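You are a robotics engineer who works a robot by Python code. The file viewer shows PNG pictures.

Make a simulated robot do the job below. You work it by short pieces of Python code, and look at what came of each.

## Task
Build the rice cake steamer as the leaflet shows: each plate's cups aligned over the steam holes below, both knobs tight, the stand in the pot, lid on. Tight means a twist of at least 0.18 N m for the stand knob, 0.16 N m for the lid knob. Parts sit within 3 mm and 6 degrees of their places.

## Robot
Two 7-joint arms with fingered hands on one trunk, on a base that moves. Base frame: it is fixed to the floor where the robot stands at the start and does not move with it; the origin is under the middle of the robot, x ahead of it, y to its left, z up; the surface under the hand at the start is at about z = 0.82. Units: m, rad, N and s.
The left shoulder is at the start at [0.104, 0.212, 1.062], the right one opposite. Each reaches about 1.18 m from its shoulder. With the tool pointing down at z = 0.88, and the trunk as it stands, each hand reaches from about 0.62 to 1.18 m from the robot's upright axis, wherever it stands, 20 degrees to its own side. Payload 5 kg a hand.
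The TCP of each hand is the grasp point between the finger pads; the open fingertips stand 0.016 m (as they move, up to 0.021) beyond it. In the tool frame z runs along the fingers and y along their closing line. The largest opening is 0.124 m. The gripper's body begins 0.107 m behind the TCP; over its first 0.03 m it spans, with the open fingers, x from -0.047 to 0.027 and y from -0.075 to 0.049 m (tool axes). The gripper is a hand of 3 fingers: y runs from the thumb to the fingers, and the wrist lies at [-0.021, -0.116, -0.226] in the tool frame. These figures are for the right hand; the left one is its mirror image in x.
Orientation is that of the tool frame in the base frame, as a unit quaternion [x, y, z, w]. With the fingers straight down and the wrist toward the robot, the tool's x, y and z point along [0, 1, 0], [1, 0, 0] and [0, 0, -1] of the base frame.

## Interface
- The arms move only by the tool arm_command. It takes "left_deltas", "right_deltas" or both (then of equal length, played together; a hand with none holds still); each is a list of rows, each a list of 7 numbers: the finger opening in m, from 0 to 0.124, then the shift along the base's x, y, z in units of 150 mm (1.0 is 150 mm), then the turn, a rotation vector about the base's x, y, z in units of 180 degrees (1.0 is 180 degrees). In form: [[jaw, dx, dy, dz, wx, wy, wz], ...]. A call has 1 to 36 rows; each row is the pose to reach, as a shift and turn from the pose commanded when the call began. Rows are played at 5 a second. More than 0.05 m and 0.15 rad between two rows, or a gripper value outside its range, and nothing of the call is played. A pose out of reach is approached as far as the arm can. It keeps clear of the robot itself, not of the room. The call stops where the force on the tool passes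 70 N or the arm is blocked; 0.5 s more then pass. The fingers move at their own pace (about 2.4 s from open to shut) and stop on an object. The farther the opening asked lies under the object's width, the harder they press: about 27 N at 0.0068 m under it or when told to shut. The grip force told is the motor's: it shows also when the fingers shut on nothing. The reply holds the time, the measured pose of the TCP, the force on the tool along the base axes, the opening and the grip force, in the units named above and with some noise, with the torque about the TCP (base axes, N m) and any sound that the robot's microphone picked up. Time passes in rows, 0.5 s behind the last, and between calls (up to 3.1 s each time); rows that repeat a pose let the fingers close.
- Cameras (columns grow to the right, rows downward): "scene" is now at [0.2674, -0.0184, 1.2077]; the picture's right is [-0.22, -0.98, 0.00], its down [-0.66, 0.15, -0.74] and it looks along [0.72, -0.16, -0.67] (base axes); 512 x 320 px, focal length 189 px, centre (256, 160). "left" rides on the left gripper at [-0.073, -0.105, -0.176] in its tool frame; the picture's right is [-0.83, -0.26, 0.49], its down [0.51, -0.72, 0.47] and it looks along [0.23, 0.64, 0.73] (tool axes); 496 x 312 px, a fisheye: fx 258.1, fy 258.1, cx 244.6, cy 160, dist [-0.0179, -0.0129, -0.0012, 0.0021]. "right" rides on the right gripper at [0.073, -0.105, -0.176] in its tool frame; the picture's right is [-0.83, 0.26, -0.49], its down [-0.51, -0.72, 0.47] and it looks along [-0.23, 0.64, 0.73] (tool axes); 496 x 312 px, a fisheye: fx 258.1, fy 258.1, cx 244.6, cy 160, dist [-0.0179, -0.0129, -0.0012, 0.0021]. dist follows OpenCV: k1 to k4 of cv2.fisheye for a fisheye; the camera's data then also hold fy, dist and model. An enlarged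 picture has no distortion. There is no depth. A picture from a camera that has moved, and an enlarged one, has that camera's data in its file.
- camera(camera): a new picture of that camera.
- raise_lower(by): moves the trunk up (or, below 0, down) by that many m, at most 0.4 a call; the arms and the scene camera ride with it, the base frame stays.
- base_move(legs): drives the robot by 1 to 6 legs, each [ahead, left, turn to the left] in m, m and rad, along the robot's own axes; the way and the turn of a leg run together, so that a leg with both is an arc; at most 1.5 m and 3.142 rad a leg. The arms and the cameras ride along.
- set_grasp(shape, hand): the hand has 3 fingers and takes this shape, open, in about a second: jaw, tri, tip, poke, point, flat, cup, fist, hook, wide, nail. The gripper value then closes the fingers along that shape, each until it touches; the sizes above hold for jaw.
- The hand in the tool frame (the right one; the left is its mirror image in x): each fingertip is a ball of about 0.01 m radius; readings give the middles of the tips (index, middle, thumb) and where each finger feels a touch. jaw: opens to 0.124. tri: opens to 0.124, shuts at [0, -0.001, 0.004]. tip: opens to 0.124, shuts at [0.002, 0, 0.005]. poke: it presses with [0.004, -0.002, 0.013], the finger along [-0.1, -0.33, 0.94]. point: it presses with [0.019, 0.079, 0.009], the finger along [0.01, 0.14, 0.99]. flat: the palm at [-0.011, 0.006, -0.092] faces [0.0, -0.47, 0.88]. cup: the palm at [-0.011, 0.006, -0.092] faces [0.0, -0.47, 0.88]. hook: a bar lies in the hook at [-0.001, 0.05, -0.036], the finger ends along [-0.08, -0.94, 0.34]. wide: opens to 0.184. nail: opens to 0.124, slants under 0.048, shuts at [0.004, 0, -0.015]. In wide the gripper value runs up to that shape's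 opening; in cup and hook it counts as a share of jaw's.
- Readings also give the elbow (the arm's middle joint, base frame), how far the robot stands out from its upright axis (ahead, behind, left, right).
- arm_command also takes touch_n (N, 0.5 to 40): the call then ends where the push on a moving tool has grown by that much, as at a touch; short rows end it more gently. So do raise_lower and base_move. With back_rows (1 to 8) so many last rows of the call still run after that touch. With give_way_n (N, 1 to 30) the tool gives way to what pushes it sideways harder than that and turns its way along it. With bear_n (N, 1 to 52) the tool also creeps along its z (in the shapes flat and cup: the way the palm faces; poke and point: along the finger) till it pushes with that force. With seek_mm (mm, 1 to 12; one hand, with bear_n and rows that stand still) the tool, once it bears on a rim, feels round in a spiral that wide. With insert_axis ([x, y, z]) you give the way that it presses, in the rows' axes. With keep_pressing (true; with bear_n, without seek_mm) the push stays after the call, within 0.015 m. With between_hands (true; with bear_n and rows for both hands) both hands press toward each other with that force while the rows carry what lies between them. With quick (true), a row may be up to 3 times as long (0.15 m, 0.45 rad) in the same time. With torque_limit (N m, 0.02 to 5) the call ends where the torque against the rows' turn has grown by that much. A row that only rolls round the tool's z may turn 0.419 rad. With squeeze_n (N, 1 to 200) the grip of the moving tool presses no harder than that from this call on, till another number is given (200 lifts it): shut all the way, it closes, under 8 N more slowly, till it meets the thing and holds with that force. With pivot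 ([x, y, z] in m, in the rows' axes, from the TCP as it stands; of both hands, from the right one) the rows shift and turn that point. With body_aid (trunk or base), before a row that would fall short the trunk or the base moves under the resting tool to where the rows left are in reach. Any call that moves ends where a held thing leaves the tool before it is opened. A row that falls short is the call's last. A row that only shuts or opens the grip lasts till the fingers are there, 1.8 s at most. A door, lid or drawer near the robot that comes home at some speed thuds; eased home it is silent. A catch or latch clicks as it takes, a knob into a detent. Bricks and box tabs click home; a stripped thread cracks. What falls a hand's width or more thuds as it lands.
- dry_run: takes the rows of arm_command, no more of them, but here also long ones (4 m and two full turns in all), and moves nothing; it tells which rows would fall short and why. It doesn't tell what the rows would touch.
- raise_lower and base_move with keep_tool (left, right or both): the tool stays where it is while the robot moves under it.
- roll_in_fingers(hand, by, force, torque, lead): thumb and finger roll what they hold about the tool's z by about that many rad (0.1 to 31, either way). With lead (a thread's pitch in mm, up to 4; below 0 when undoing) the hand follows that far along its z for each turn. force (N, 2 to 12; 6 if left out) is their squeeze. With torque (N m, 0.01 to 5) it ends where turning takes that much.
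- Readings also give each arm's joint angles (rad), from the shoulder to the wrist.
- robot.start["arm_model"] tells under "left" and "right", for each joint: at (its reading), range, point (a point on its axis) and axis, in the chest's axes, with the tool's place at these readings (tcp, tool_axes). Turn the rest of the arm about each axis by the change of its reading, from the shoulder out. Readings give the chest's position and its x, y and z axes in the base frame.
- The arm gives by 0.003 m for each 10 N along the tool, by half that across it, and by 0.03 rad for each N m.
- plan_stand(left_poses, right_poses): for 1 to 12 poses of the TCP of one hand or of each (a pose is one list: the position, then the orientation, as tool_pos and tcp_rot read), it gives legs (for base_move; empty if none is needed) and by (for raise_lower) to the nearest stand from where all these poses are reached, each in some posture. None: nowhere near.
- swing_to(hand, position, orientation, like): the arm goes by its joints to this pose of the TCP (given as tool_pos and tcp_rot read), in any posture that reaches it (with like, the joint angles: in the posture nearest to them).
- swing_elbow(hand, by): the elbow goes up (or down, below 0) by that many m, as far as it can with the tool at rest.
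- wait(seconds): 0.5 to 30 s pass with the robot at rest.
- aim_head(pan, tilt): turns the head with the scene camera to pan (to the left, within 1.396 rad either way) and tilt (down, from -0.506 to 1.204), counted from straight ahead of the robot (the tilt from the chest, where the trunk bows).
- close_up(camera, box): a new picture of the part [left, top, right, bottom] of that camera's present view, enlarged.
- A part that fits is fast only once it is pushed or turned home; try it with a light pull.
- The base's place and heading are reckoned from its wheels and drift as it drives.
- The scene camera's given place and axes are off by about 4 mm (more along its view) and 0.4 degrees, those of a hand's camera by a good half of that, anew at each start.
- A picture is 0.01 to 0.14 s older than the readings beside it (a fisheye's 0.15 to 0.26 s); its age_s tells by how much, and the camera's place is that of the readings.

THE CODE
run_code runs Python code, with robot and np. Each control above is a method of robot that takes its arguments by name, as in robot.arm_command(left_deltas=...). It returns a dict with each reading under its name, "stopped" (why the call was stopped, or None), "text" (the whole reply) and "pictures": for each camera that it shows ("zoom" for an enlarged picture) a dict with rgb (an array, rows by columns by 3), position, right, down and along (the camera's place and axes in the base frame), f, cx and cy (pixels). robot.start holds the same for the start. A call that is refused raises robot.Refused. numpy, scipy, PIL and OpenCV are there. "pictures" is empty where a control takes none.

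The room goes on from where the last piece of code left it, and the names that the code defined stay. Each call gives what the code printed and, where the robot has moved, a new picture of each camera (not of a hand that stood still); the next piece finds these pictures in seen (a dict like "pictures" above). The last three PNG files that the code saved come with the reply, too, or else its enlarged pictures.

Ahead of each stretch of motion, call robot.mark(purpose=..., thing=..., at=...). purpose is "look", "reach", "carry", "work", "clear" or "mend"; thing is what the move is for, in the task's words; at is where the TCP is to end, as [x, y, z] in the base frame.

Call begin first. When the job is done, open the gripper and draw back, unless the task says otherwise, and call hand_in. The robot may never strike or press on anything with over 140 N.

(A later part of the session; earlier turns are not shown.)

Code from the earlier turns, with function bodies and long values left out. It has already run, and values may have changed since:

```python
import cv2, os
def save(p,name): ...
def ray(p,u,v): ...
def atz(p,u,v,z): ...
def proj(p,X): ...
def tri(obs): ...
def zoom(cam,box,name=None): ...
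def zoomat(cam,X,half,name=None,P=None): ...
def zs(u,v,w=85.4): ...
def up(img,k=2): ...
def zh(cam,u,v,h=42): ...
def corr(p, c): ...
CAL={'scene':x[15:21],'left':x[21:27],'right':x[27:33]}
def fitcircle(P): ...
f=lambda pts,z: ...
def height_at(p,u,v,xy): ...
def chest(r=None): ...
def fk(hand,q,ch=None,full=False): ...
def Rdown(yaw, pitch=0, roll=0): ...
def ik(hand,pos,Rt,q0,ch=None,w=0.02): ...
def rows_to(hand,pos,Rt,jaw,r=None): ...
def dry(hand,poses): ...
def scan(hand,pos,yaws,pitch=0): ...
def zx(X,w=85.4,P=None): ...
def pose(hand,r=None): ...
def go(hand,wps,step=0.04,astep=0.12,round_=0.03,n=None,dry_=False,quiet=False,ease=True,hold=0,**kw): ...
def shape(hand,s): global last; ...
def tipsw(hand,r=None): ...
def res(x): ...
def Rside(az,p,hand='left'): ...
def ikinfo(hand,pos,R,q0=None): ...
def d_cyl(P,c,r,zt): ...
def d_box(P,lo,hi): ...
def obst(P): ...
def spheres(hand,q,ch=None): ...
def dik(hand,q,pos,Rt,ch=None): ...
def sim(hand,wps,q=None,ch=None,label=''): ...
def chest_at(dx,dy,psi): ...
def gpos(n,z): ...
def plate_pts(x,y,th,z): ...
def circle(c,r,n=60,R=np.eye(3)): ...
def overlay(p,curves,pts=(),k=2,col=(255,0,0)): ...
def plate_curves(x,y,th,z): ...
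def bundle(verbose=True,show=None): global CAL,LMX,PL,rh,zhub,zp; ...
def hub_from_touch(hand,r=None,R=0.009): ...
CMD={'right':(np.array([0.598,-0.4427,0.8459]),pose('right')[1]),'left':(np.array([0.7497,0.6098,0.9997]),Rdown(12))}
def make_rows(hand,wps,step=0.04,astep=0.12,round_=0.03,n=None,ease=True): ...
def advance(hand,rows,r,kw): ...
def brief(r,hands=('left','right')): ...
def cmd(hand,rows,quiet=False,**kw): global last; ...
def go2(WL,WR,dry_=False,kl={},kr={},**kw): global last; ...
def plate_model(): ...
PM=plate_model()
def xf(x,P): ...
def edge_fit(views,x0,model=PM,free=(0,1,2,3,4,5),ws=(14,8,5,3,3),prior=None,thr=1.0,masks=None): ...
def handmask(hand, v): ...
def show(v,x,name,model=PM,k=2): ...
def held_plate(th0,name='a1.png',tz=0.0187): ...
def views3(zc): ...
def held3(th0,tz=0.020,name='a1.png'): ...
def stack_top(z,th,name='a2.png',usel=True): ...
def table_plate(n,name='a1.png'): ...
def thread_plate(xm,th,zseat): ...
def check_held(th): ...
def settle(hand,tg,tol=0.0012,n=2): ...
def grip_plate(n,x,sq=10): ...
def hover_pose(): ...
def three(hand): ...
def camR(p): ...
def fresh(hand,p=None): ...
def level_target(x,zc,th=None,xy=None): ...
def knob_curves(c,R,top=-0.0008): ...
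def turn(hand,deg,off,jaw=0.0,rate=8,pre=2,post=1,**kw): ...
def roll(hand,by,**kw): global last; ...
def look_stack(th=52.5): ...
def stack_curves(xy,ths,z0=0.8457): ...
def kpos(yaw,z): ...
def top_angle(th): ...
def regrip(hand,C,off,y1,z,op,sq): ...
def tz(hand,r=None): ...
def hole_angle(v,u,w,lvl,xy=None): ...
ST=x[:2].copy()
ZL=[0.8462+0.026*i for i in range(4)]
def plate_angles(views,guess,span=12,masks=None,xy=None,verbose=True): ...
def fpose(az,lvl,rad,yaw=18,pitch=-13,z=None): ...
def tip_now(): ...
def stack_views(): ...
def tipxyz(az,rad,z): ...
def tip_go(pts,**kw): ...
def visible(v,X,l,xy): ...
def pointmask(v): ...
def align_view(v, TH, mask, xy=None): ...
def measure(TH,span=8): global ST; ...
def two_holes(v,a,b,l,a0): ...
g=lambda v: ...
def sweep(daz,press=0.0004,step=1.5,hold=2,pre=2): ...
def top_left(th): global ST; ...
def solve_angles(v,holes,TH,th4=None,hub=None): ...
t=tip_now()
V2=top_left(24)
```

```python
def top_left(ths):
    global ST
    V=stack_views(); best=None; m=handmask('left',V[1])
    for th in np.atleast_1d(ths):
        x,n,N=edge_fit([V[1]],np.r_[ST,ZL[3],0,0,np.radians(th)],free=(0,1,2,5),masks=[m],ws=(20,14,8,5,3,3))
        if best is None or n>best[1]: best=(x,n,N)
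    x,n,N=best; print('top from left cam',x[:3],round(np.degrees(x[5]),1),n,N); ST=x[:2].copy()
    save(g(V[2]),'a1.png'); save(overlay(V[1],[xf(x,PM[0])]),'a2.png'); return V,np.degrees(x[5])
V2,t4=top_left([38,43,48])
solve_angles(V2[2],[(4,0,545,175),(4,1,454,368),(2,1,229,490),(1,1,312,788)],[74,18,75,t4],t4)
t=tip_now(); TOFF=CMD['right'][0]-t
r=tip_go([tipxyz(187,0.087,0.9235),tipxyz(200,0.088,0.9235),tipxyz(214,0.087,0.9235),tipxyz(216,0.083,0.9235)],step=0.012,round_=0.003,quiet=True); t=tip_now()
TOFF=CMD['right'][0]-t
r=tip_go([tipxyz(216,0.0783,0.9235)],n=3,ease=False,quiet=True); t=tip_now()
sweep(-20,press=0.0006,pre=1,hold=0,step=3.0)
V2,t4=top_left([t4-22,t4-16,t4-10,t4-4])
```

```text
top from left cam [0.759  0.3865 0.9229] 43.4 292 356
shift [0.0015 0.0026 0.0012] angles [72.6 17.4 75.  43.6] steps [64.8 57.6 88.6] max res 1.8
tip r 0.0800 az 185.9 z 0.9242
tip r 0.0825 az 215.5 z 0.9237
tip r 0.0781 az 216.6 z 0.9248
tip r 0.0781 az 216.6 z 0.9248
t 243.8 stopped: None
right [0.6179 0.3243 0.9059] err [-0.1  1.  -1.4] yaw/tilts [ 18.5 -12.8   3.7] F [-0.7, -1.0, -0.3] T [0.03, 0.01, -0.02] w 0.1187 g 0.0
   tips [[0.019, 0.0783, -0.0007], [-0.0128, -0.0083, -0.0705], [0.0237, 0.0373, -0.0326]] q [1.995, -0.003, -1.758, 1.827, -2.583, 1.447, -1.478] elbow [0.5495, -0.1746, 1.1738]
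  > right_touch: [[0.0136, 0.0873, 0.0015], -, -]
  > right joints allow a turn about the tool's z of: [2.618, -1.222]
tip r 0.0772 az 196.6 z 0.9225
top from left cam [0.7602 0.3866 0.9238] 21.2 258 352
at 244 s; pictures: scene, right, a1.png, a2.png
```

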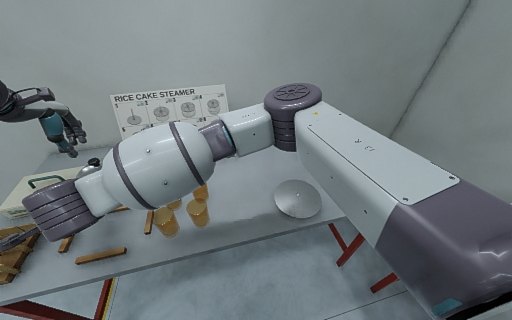

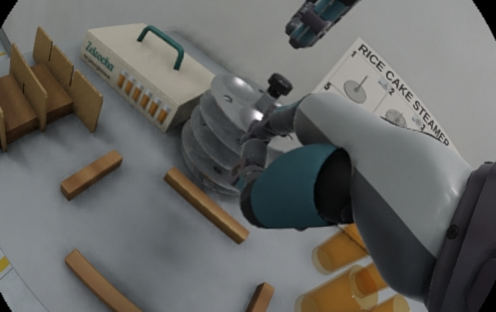

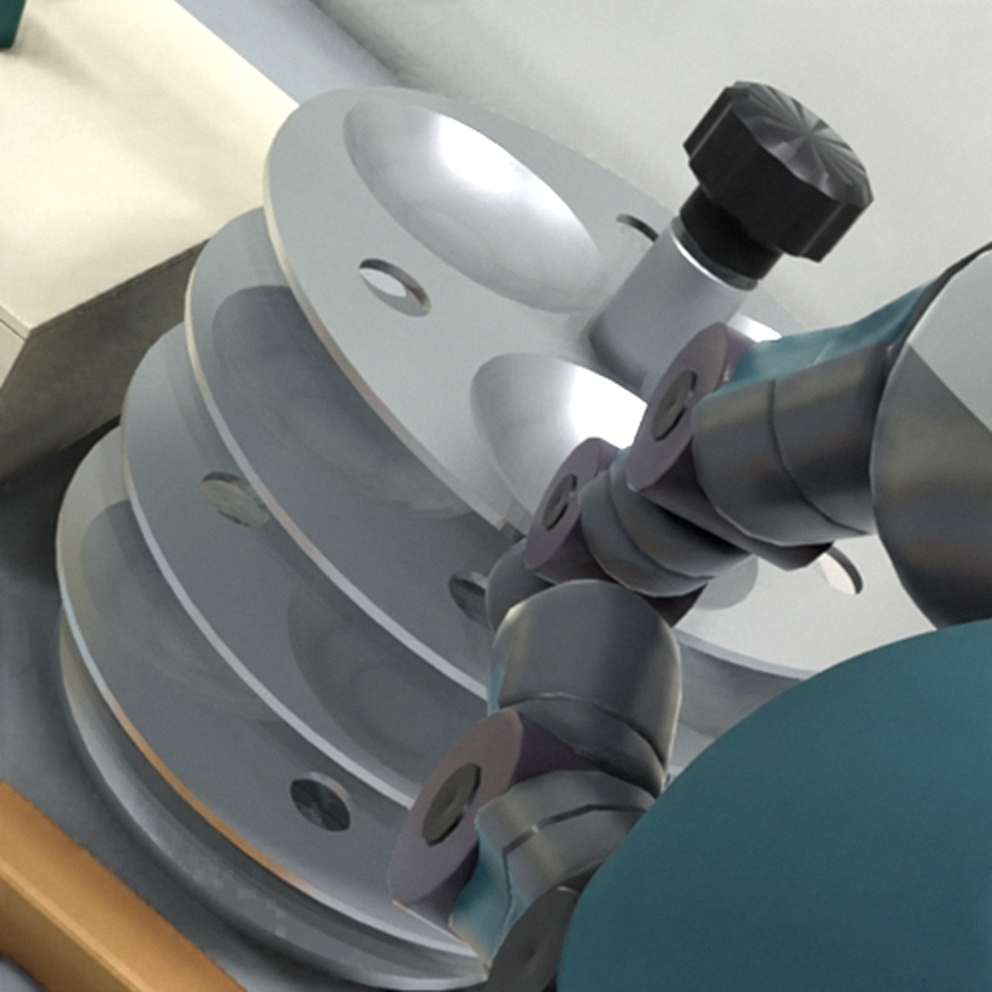

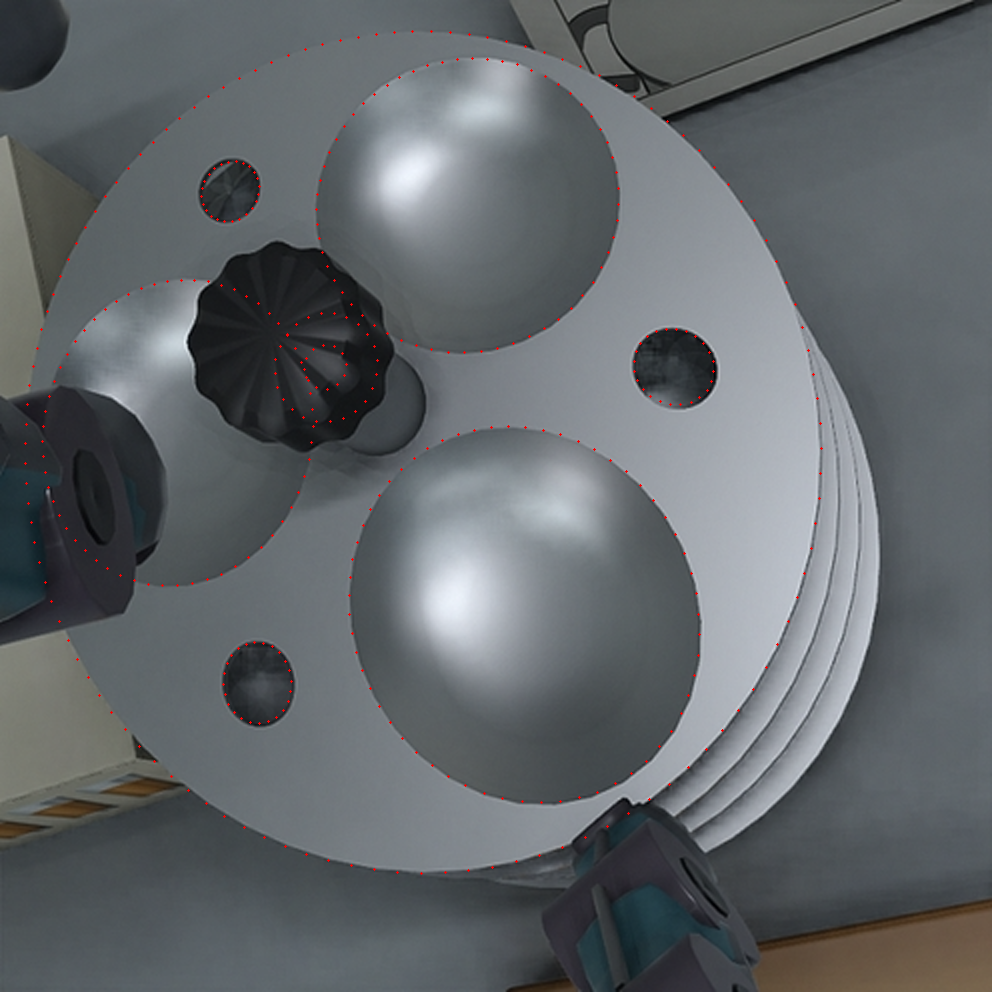

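```python
TH=solve_angles(V2[2],[(4,1,395,287),(4,2,833,567),(3,1,482,598),(2,1,236,499),(1,1,320,801)],[73,17,73,t4],t4,(715,253))
```

```text
shift [-0.0009 -0.0003  0.0008] angles [72.5 16.3 72.2 21.2] steps [63.8 55.9 69. ] max res 2.1
at 244 s; pictures: none, as the robot has not moved
```

```python
sweep(-9,press=0.0010,pre=1,hold=0,step=2.3)
V2,t4=top_left([t4-10,t4-5])
```

```text
tip r 0.0784 az 196.4 z 0.9225
t 245.0 stopped: None
right [0.6173 0.3364 0.9066] err [ 0.8  0.9 -0.7] yaw/tilts [ 18.4 -12.8   3.6] F [-2.5, 0.4, 0.0] T [-0.01, -0.01, 0.02] w 0.0 g 0.0
   tips [[0.0188, 0.0768, 0.0007], [-0.0128, -0.0083, -0.0705], [0.0237, 0.0373, -0.0326]] q [1.995, -0.028, -1.754, 1.805, -2.576, 1.449, -1.482] elbow [0.5504, -0.1638, 1.1732]
  > right_touch: [[0.0144, 0.0859, 0.0035], -, -]
  > right joints allow a turn about the tool's z of: [2.618, -1.222]
tip r 0.0793 az 188.2 z 0.9224
top from left cam [0.7605 0.3867 0.923 ] 11.0 282 348
at 245 s; pictures: scene, right, a1.png, a2.png
```

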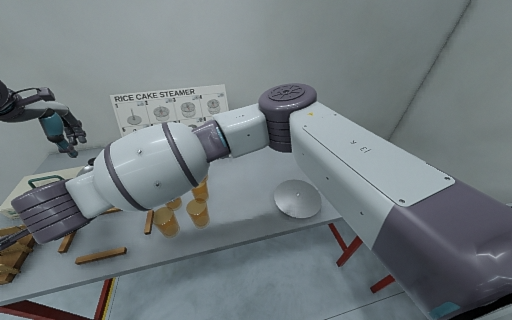

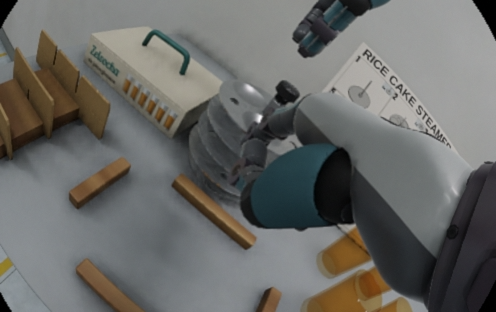

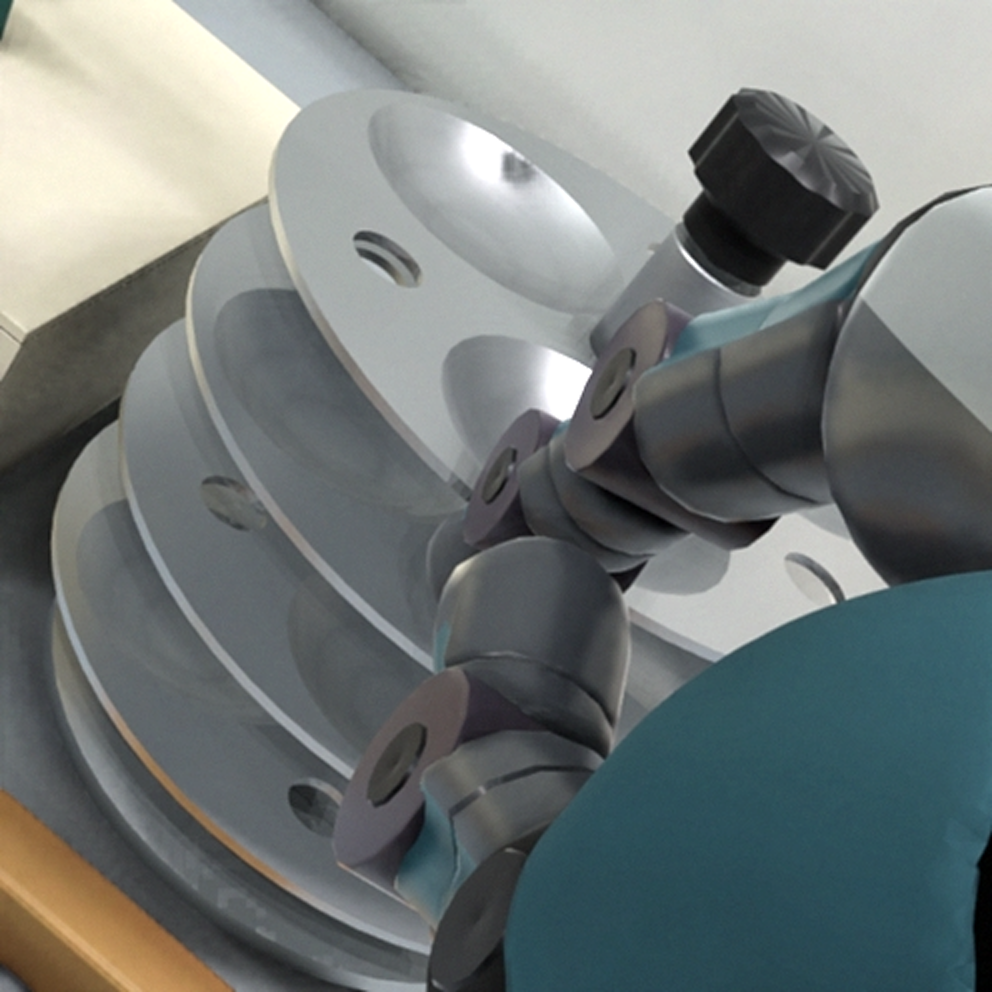

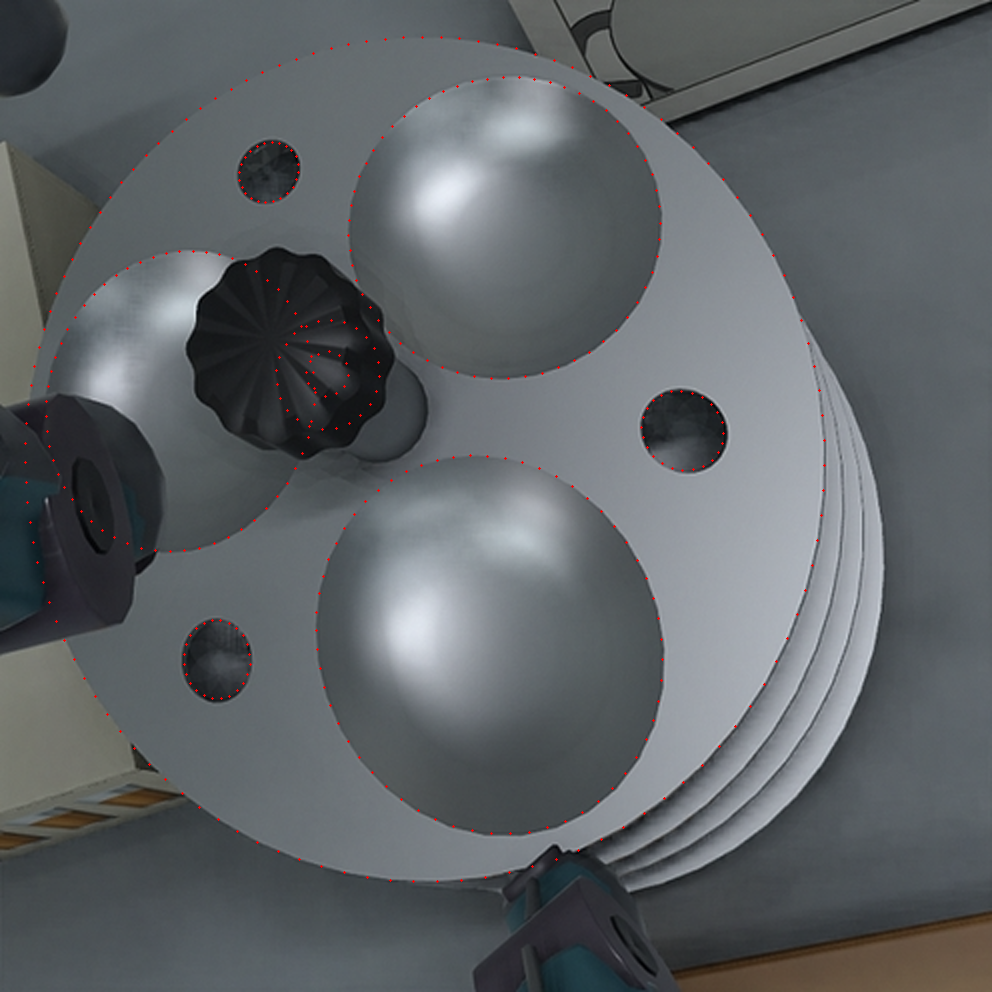

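```python
t=tip_now(); TOFF=CMD['right'][0]-t
r=tip_go([tipxyz(189,0.088,0.9225),tipxyz(205,0.089,0.90),tipxyz(207,0.084,0.8965)],step=0.009,round_=0.003,quiet=True); t=tip_now()
V2,t4=top_left([t4])
```

```text
tip r 0.0796 az 188.2 z 0.9224
tip r 0.0830 az 206.4 z 0.8960
top from left cam [0.7602 0.3867 0.9232] 10.9 268 351
at 247 s; pictures: scene, right, a1.png, a2.png
```

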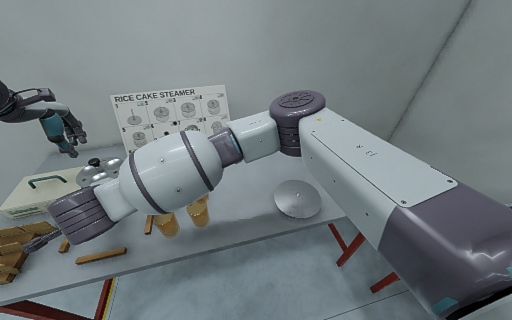

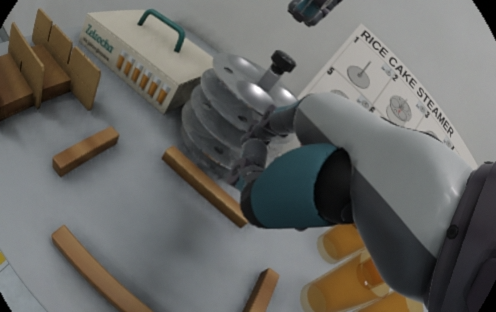

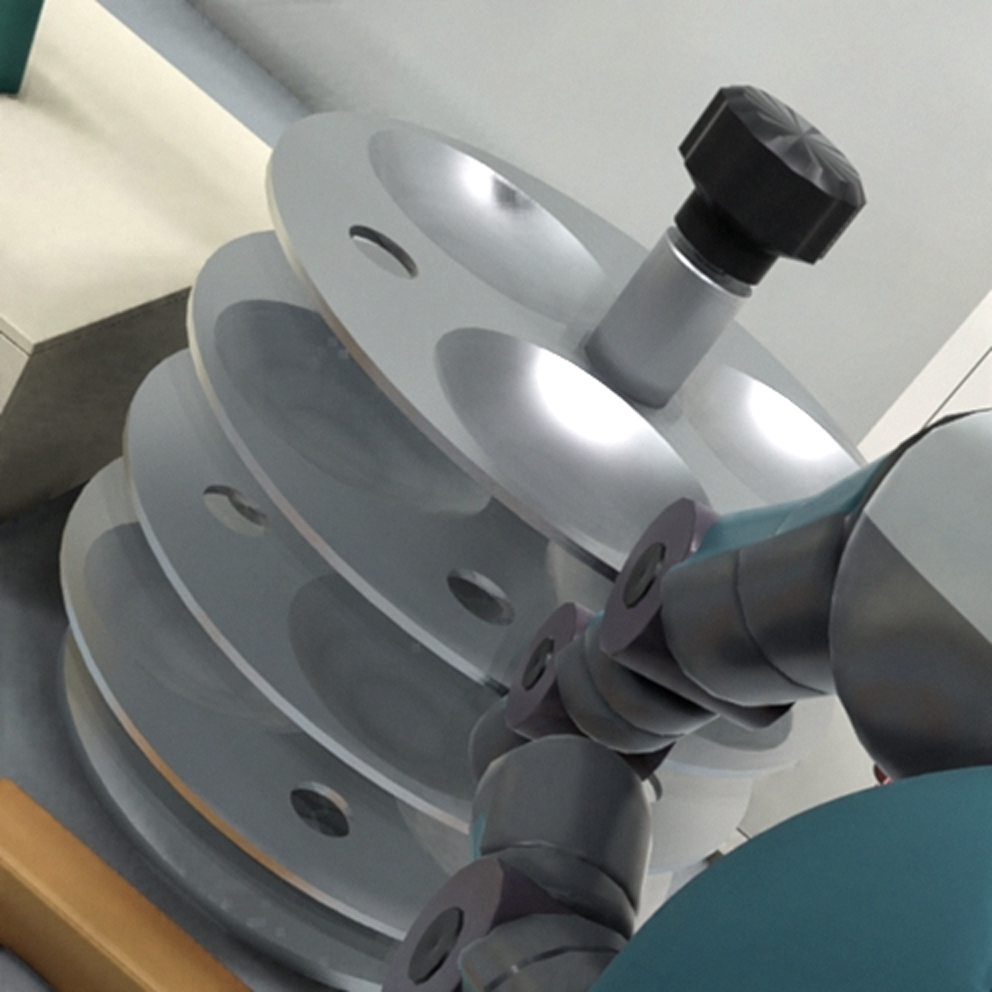

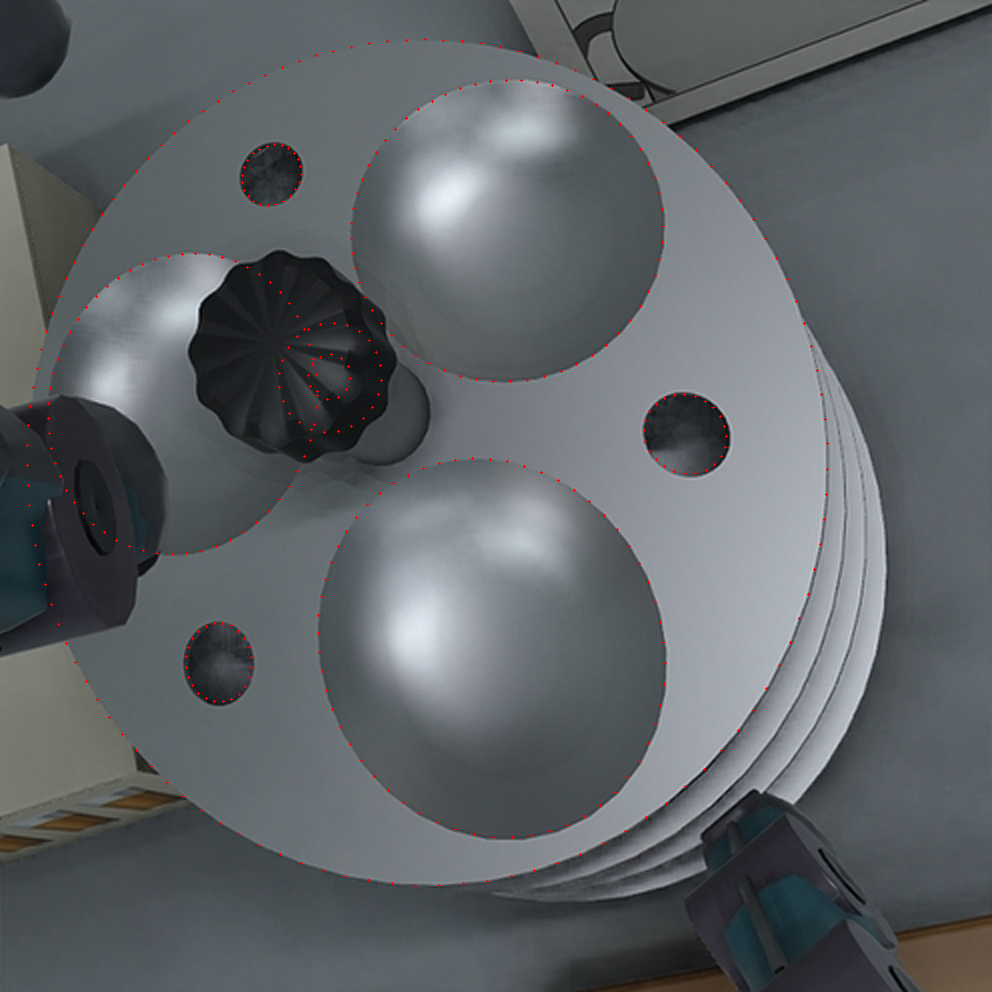

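```python
TH=solve_angles(V2[2],[(4,1,383,251),(3,1,480,597),(2,1,237,508),(1,1,320,809)],[73,16,71,t4],t4,(711,262))
```

```text
shift [-0.0017 -0.0019 -0.0001] angles [72.3 15.3 72.1 10.9] steps [63.  56.8 58.8] max res 1.2
at 247 s; pictures: none, as the robot has not moved
```

```python
t=tip_now(); TOFF=CMD['right'][0]-t
r=tip_go([tipxyz(206.4,0.0785,0.8962)],n=3,ease=False,quiet=True)
sweep(4.5,press=0.0004,pre=1,hold=0,step=1.5)
V2,t4=top_left([t4+4])
```

```text
tip r 0.0827 az 206.5 z 0.8960
tip r 0.0794 az 205.9 z 0.8963
t 249.4 stopped: None
right [0.6272 0.3055 0.8814] err [-0.2  0.1 -0.2] yaw/tilts [ 18.4 -12.8   3.6] F [-1.5, -1.3, -0.2] T [-0.02, -0.01, 0.01] w 0.1193 g 0.0
   tips [[0.018, 0.0768, 0.0], [-0.0128, -0.0083, -0.0705], [0.0237, 0.0373, -0.0326]] q [1.963, 0.033, -1.785, 1.831, -2.623, 1.414, -1.478] elbow [0.5546, -0.1921, 1.1593]
  > right_touch: [[0.0189, 0.0859, 0.0021], -, -]
  > right joints allow a turn about the tool's z of: [2.793, -1.222]
tip r 0.0796 az 211.9 z 0.8970
top from left cam [0.7606 0.387  0.9231] 16.2 290 347
at 250 s; pictures: scene, right, a1.png, a2.png
```

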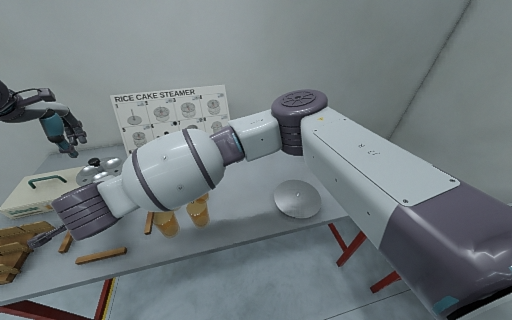

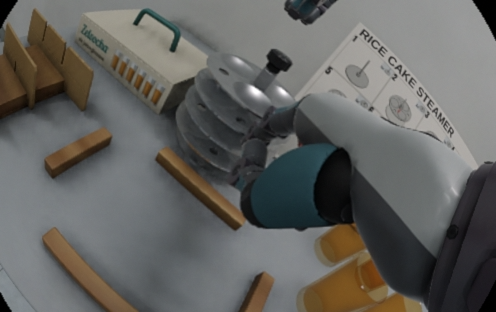

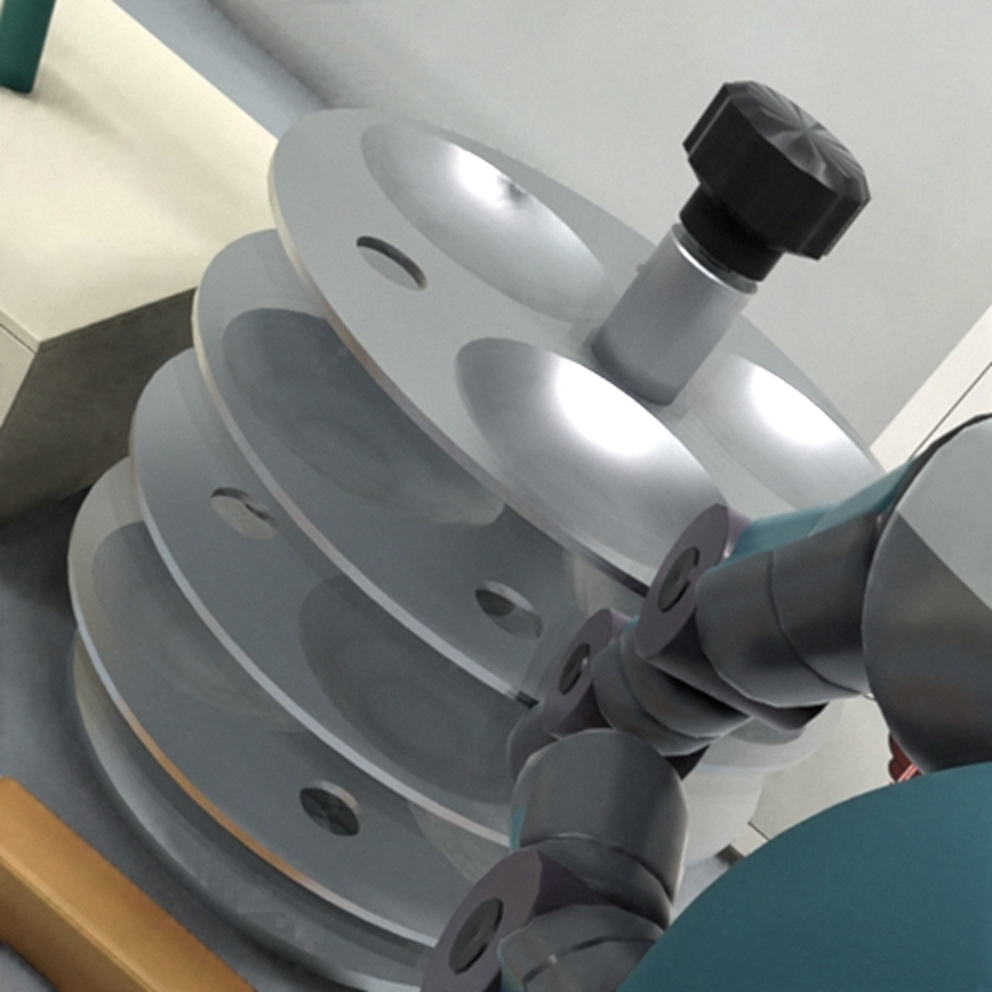

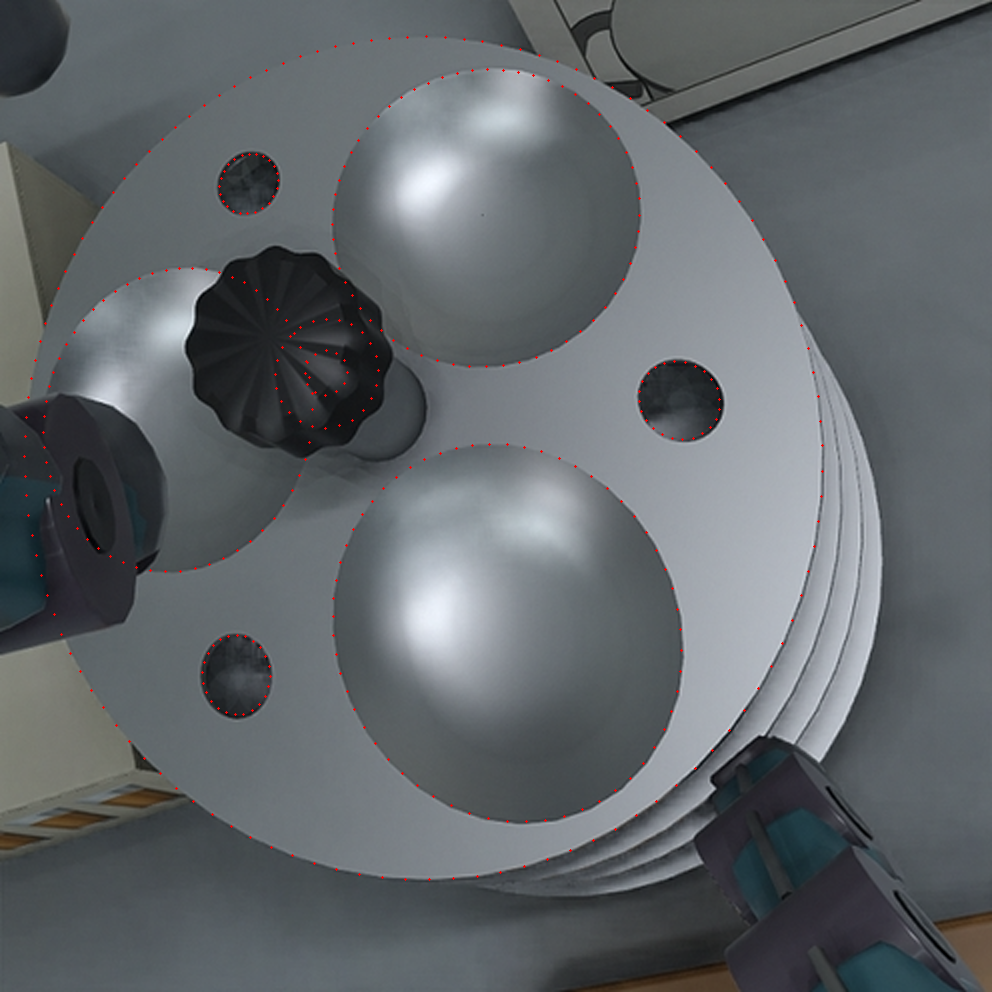

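```python
TH=solve_angles(V2[2],[(4,1,391,263),(3,1,509,609),(2,1,245,513),(1,1,329,808)],[73,17,77,t4],t4,(716,259))
d12=(TH[1]-TH[0])%120-60.7
if d12>1.5:
    t=tip_now(); TOFF=CMD['right'][0]-t
    r=tip_go([tipxyz(211,0.088,0.896),tipxyz(207,0.088,0.872),tipxyz(206,0.083,0.8705)],step=0.009,round_=0.003,quiet=True)
    t=tip_now(); TOFF=CMD['right'][0]-t
    r=tip_go([tipxyz(206,0.0782,0.8705)],n=3,ease=False,quiet=True)
    sweep(-d12/0.7/1.05,press=0.0004,pre=1,hold=0,step=1.5)
    V2,t4=top_left([t4-4])
```

```text
shift [-0.0019 -0.0024  0.001 ] angles [72.7 17.7 77.5 16.2] steps [65.  59.8 58.7] max res 1.9
tip r 0.0801 az 211.9 z 0.8970
tip r 0.0822 az 203.5 z 0.8705
tip r 0.0795 az 207.0 z 0.8698
t 253.5 stopped: None
right [0.6227 0.3157 0.8546] err [-0.2 -1.7 -0.4] yaw/tilts [ 18.5 -12.8   3.4] F [0.0, -0.6, 0.4] T [-0.02, 0.01, 0.03] w 0.1193 g 0.0
   tips [[0.0176, 0.0769, 0.0004], [-0.0128, -0.0083, -0.0705], [0.0237, 0.0373, -0.0326]] q [1.934, 0.003, -1.815, 1.794, -2.656, 1.403, -1.457] elbow [0.5483, -0.1782, 1.144]
  > right_touch: [[0.0207, 0.0856, 0.0018], -, -]
  > right joints allow a turn about the tool's z of: [2.793, -2.094]
tip r 0.0774 az 202.8 z 0.8712
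top from left cam [0.7618 0.3877 0.9228] 11.9 283 350
at 254 s; pictures: scene, right, a1.png, a2.png
```

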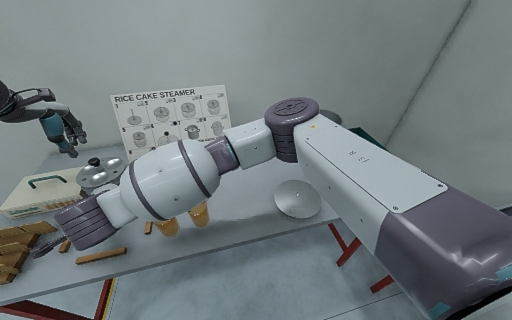

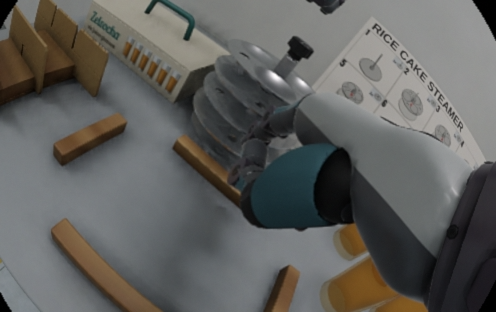

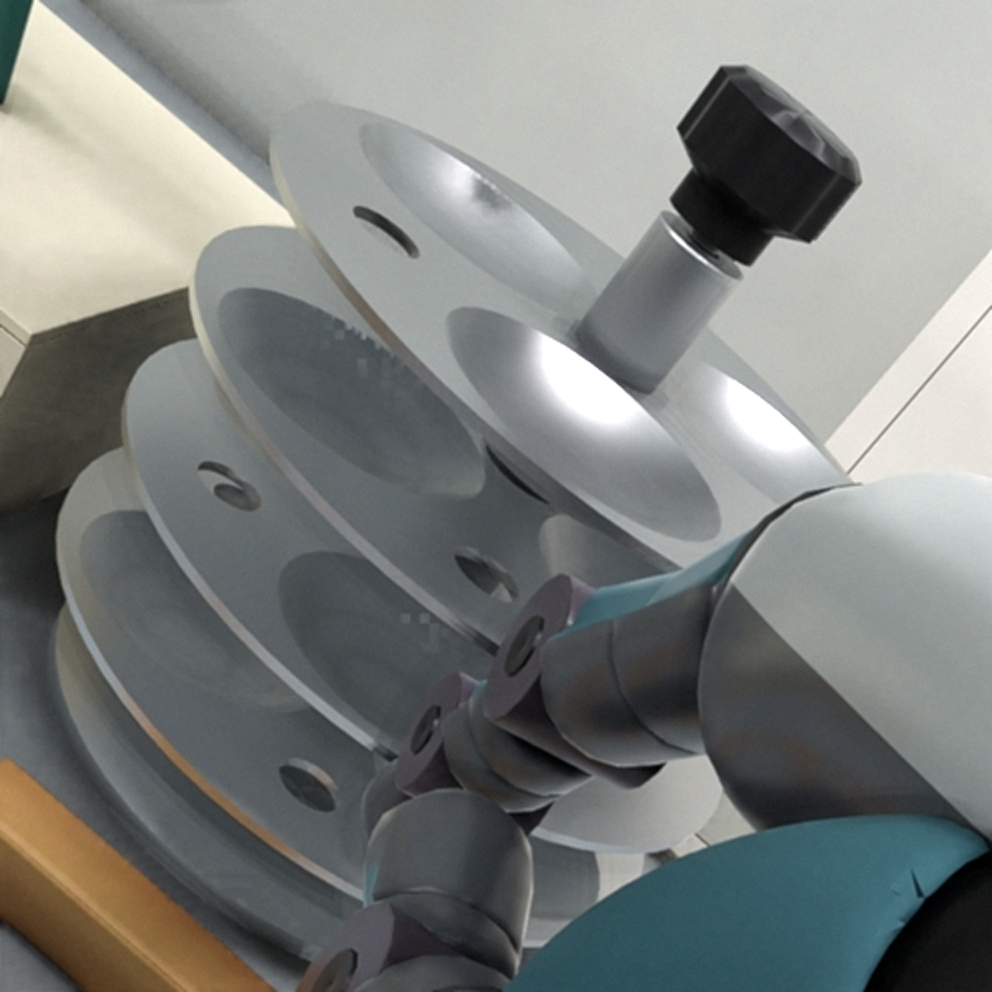

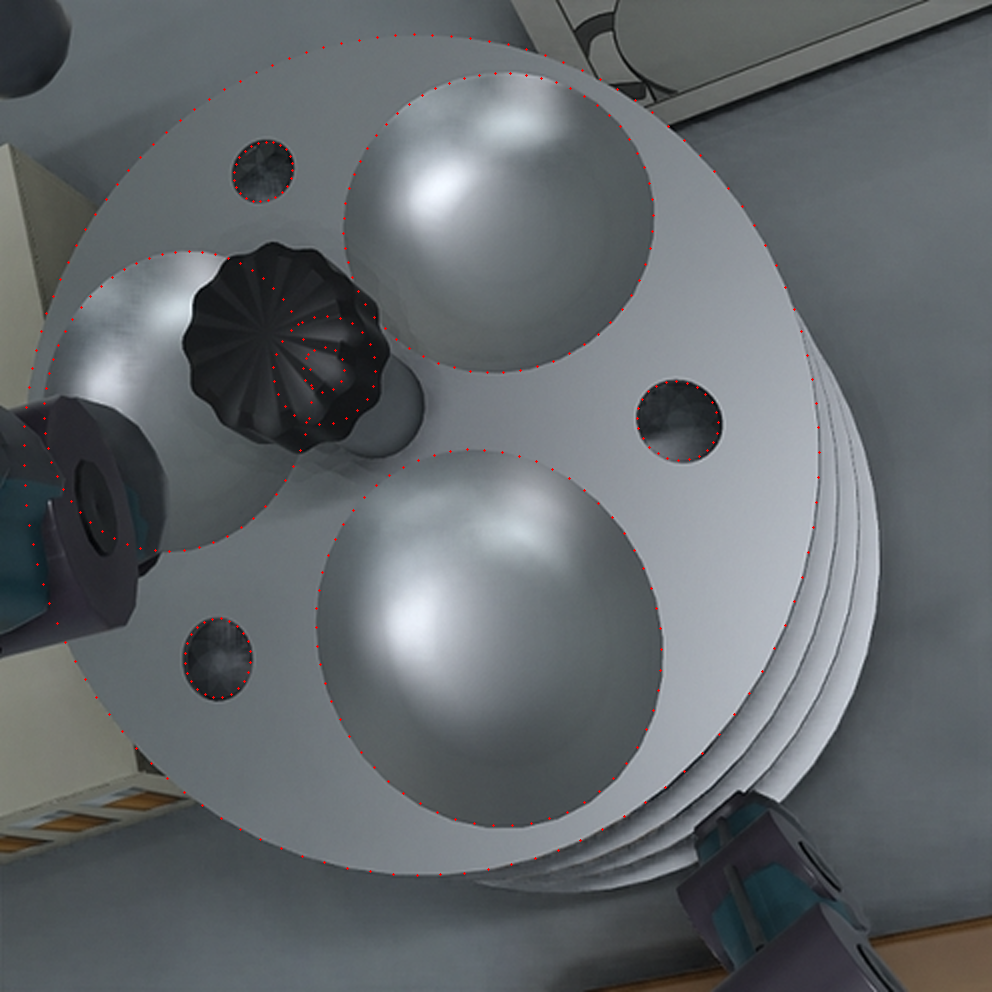

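```python
TH=solve_angles(V2[2],[(4,1,386,232),(3,1,486,575),(2,1,229,485),(1,1,307,784)],[72,13,73,t4],t4,(703,245))
t=tip_now(); TOFF=CMD['right'][0]-t
robot.mark(purpose='clear',thing='plates',at=[0.62,-0.18,1.04])
W=[(tipxyz(203,0.10,0.885)+TOFF,None,0.0),(tipxyz(203,0.115,1.01)+TOFF,Rdown(18,-10)),([0.595,0.10,1.04],Rdown(15,-4)),([0.62,-0.18,1.04],Rdown(5))]
sim('right',W)
rows=make_rows('right',W,round_=0.015,step=0.035); tt=robot.dry_run(right_deltas=rows)['text']; print(tt)
if 'every row is in reach' in tt:
    r=cmd('right',rows)
    def scene_angles(TH,span=10):
        vs=corr(zx([*ST,0.895],88),CAL['scene']); m=handmask('left',vs)
        x,n,N=edge_fit([vs],np.r_[ST,ZL[3],0,0,np.radians(TH[3])],free=(0,1,5),masks=[m]); 
        T=plate_angles([vs],TH,span=span,xy=x[:2],masks=[m],verbose=False); print('scene xy',x[:2],n,N,'angles',np.round(T,1),'steps',np.round(np.diff(T)%120,1))
        save(overlay(vs,stack_curves(x[:2],T,ZL[0])),'a2.png'); return T,x[:2],n/N
    TH,xy,q=scene_angles(TH)
```

```text
shift [-0.0008  0.001   0.0017] angles [70.8 12.8 73.3 11.9] steps [62.  60.5 58.6] max res 0.9
tip r 0.0787 az 202.9 z 0.8712
 [0.603 0.309 0.869] err 0.0000 dq 0.06 margin 0.22 j4 elbow [ 0.55 -0.18  1.15] q [ 1.95  0.01 -1.81  1.86 -2.65  1.45 -1.44] {'glass': 0.057}
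 [0.59  0.303 0.994] err 0.0000 dq 0.05 margin 0.26 j4 elbow [ 0.56 -0.19  1.22] q [ 2.08  0.04 -1.63  1.93 -2.41  1.54 -1.53] {}
 [0.595 0.1   1.04 ] err 0.0000 dq 0.06 margin 0.30 j3 elbow [ 0.52 -0.4   1.25] q [ 2.13  0.47 -1.54  2.22 -2.21  1.53 -1.64] {}
 [ 0.62 -0.18  1.04] err 0.0000 dq 0.06 margin 0.18 j3 elbow [ 0.33 -0.62  1.24] q [ 2.13  1.08 -1.52  2.32 -2.08  1.38 -1.94] {}
every row is in reach
right fingertips at the last pose, as now bent (base frame): [[0.695, -0.156, 1.039], [0.612, -0.195, 1.109], [0.655, -0.154, 1.072]]
t 258.3 stopped: None
right [ 0.6211 -0.1819  1.0393] err [ 1.1 -1.9 -0.7] yaw/tilts [4.8 0.3 0.2] F [-0.3, -0.7, 0.4] T [0.0, -0.01, 0.01] w 0.0002 g 0.0
   tips [[0.0188, 0.0782, -0.0003], [-0.0128, -0.0083, -0.0705], [0.0237, 0.0373, -0.0326]] q [2.108, 1.084, -1.491, 2.321, -2.073, 1.382, -1.948] elbow [0.3308, -0.6191, 1.2303]
  > right joints allow a turn about the tool's z of: [5.411, -0.698]
scene xy [0.7621 0.3872] 300 368 angles [70.6 12.3 72.1 10.4] steps [61.7 59.8 58.3]
at 258 s; pictures: scene, right, a2.png
```

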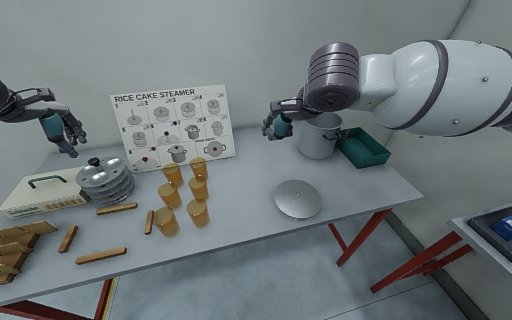

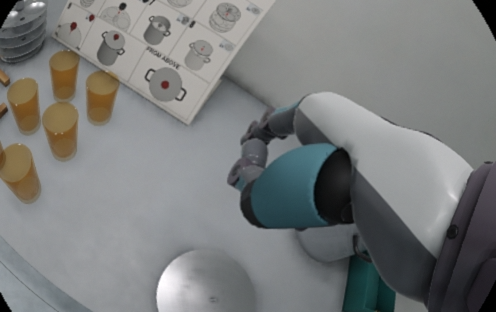

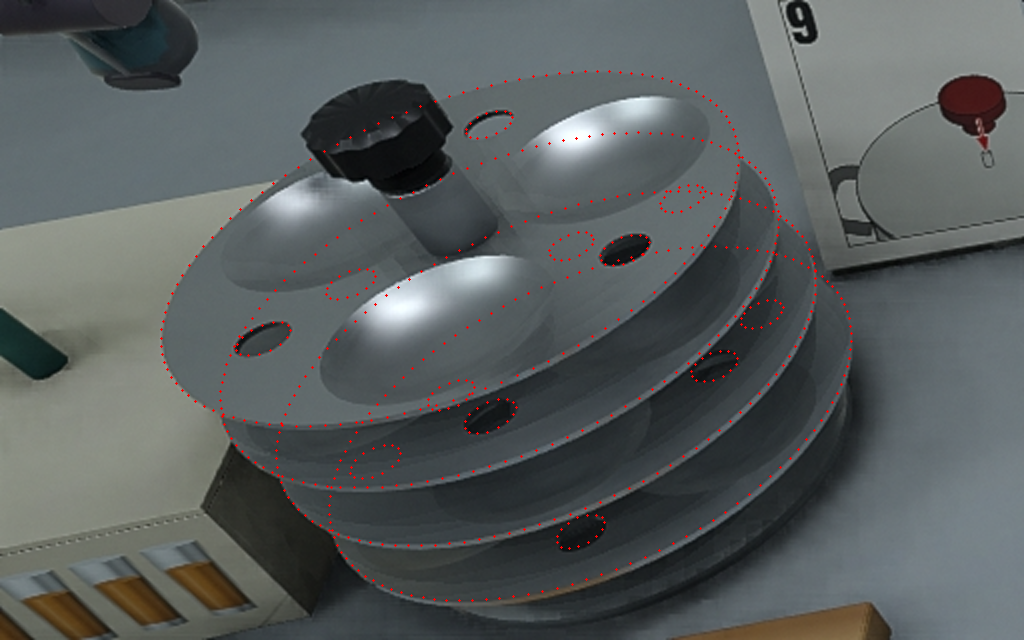

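```python
v=V2[2]; sh=np.array([-0.0008,0.001,0.0017]); w=dict(v); w['position']=v['position']-sh
for nm,(a,b) in dict(hubL=(664,214),hubR=(742,273),neckL=(670,201),neckR=(751,265),headbotL=(678,130),headbotR=(812,240),headtopL=(722,68),headtopR=(861,182)).items():
    print(nm,np.round(height_at(w,a/2,b/2,ST),4))
save(cv2.resize(g(v)[40:300,640:900],None,fx=3,fy=3,interpolation=cv2.INTER_CUBIC),'a1.png')
```

```text
hubL [0.948  0.0085]
hubR [0.9488 0.008 ]
neckL [0.9501 0.009 ]
neckR [0.9506 0.0083]
headbotL [0.9592 0.0148]
headbotR [0.9596 0.0137]
headtopL [0.9702 0.0149]
headtopR [0.9707 0.0139]
at 258 s; pictures: a1.png
```

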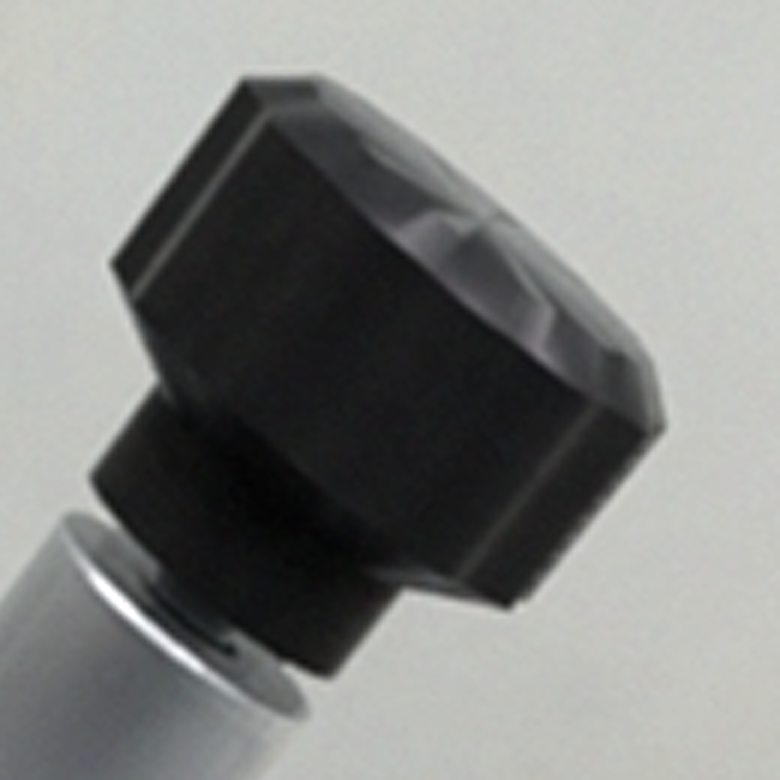

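```python
ST=np.array([0.7619,0.3874]); JOFF=np.array([0.0034,-0.0003,0]); ZK=0.9698; Y1=80
def kp(yaw,z,C=None): return np.r_[ST if C is None else C,z]-Rdown(yaw)@JOFF
robot.mark(purpose='work',thing='black stand knob',at=[float(v) for v in kp(Y1,ZK)])
CMD['left']=(CMD['left'][0]*0.5+fresh('left')[0]*0.5,CMD['left'][1])
W=[(kp(50,1.01),Rdown(50),0.045),(kp(Y1,0.99),Rdown(Y1),0.042),(kp(Y1,ZK),Rdown(Y1),0.04)]
sim('left',W)
r=go('left',W,step=0.015,astep=0.13,round_=0.006)
def axis_in_tool(hand,C,z):
    pp,RR=fresh(hand); return RR.T@(np.r_[C,z]-pp)
print(axis_in_tool('left',ST,ZK))
xl=look_stack(11)
```

```text
[0.765 0.385 1.01 ] err 0.0000 dq 0.12 margin 0.28 j5 elbow [0.35 0.61 1.19] q [ 1.94  1.04 -1.37  1.87 -2.26  1.72 -1.54] {}
 [0.765 0.387 0.99 ] err 0.0000 dq 0.10 margin 0.03 j5 elbow [0.39 0.57 1.2 ] q [ 1.99  0.92 -1.46  1.73 -2.17  1.97 -1.07] {}
 [0.765 0.387 0.97 ] err 0.0000 dq 0.02 margin 0.06 j5 elbow [0.39 0.57 1.19] q [ 1.97  0.92 -1.48  1.73 -2.18  1.95 -1.05] {}
t 261.4 stopped: None
left [0.7652 0.3871 0.9685] err [-0.1 -0.  -1.3] yaw/tilts [79.8  0.4 -0.2] F [0.7, -0.3, -0.2] T [0.01, 0.03, 0.01] w 0.0418 g 0.1
   tips [[-0.0095, 0.0297, 0.0057], [0.0146, 0.03, 0.003], [0.0001, -0.0307, 0.003]] q [2.046, 0.922, -1.593, 1.724, -2.126, 1.901, -1.026] elbow [0.3934, 0.5715, 1.2104]
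  > left joints allow a turn about the tool's z of: [1.745, -4.189]
[ 0.0052 -0.0002 -0.0027]
top plate [0.7623 0.3872 0.9212] 10.30228331306895 201 234 axis in tool [ 0.0048 -0.0004  0.    ]
at 261 s; pictures: scene, left, a1.png, a2.png
```

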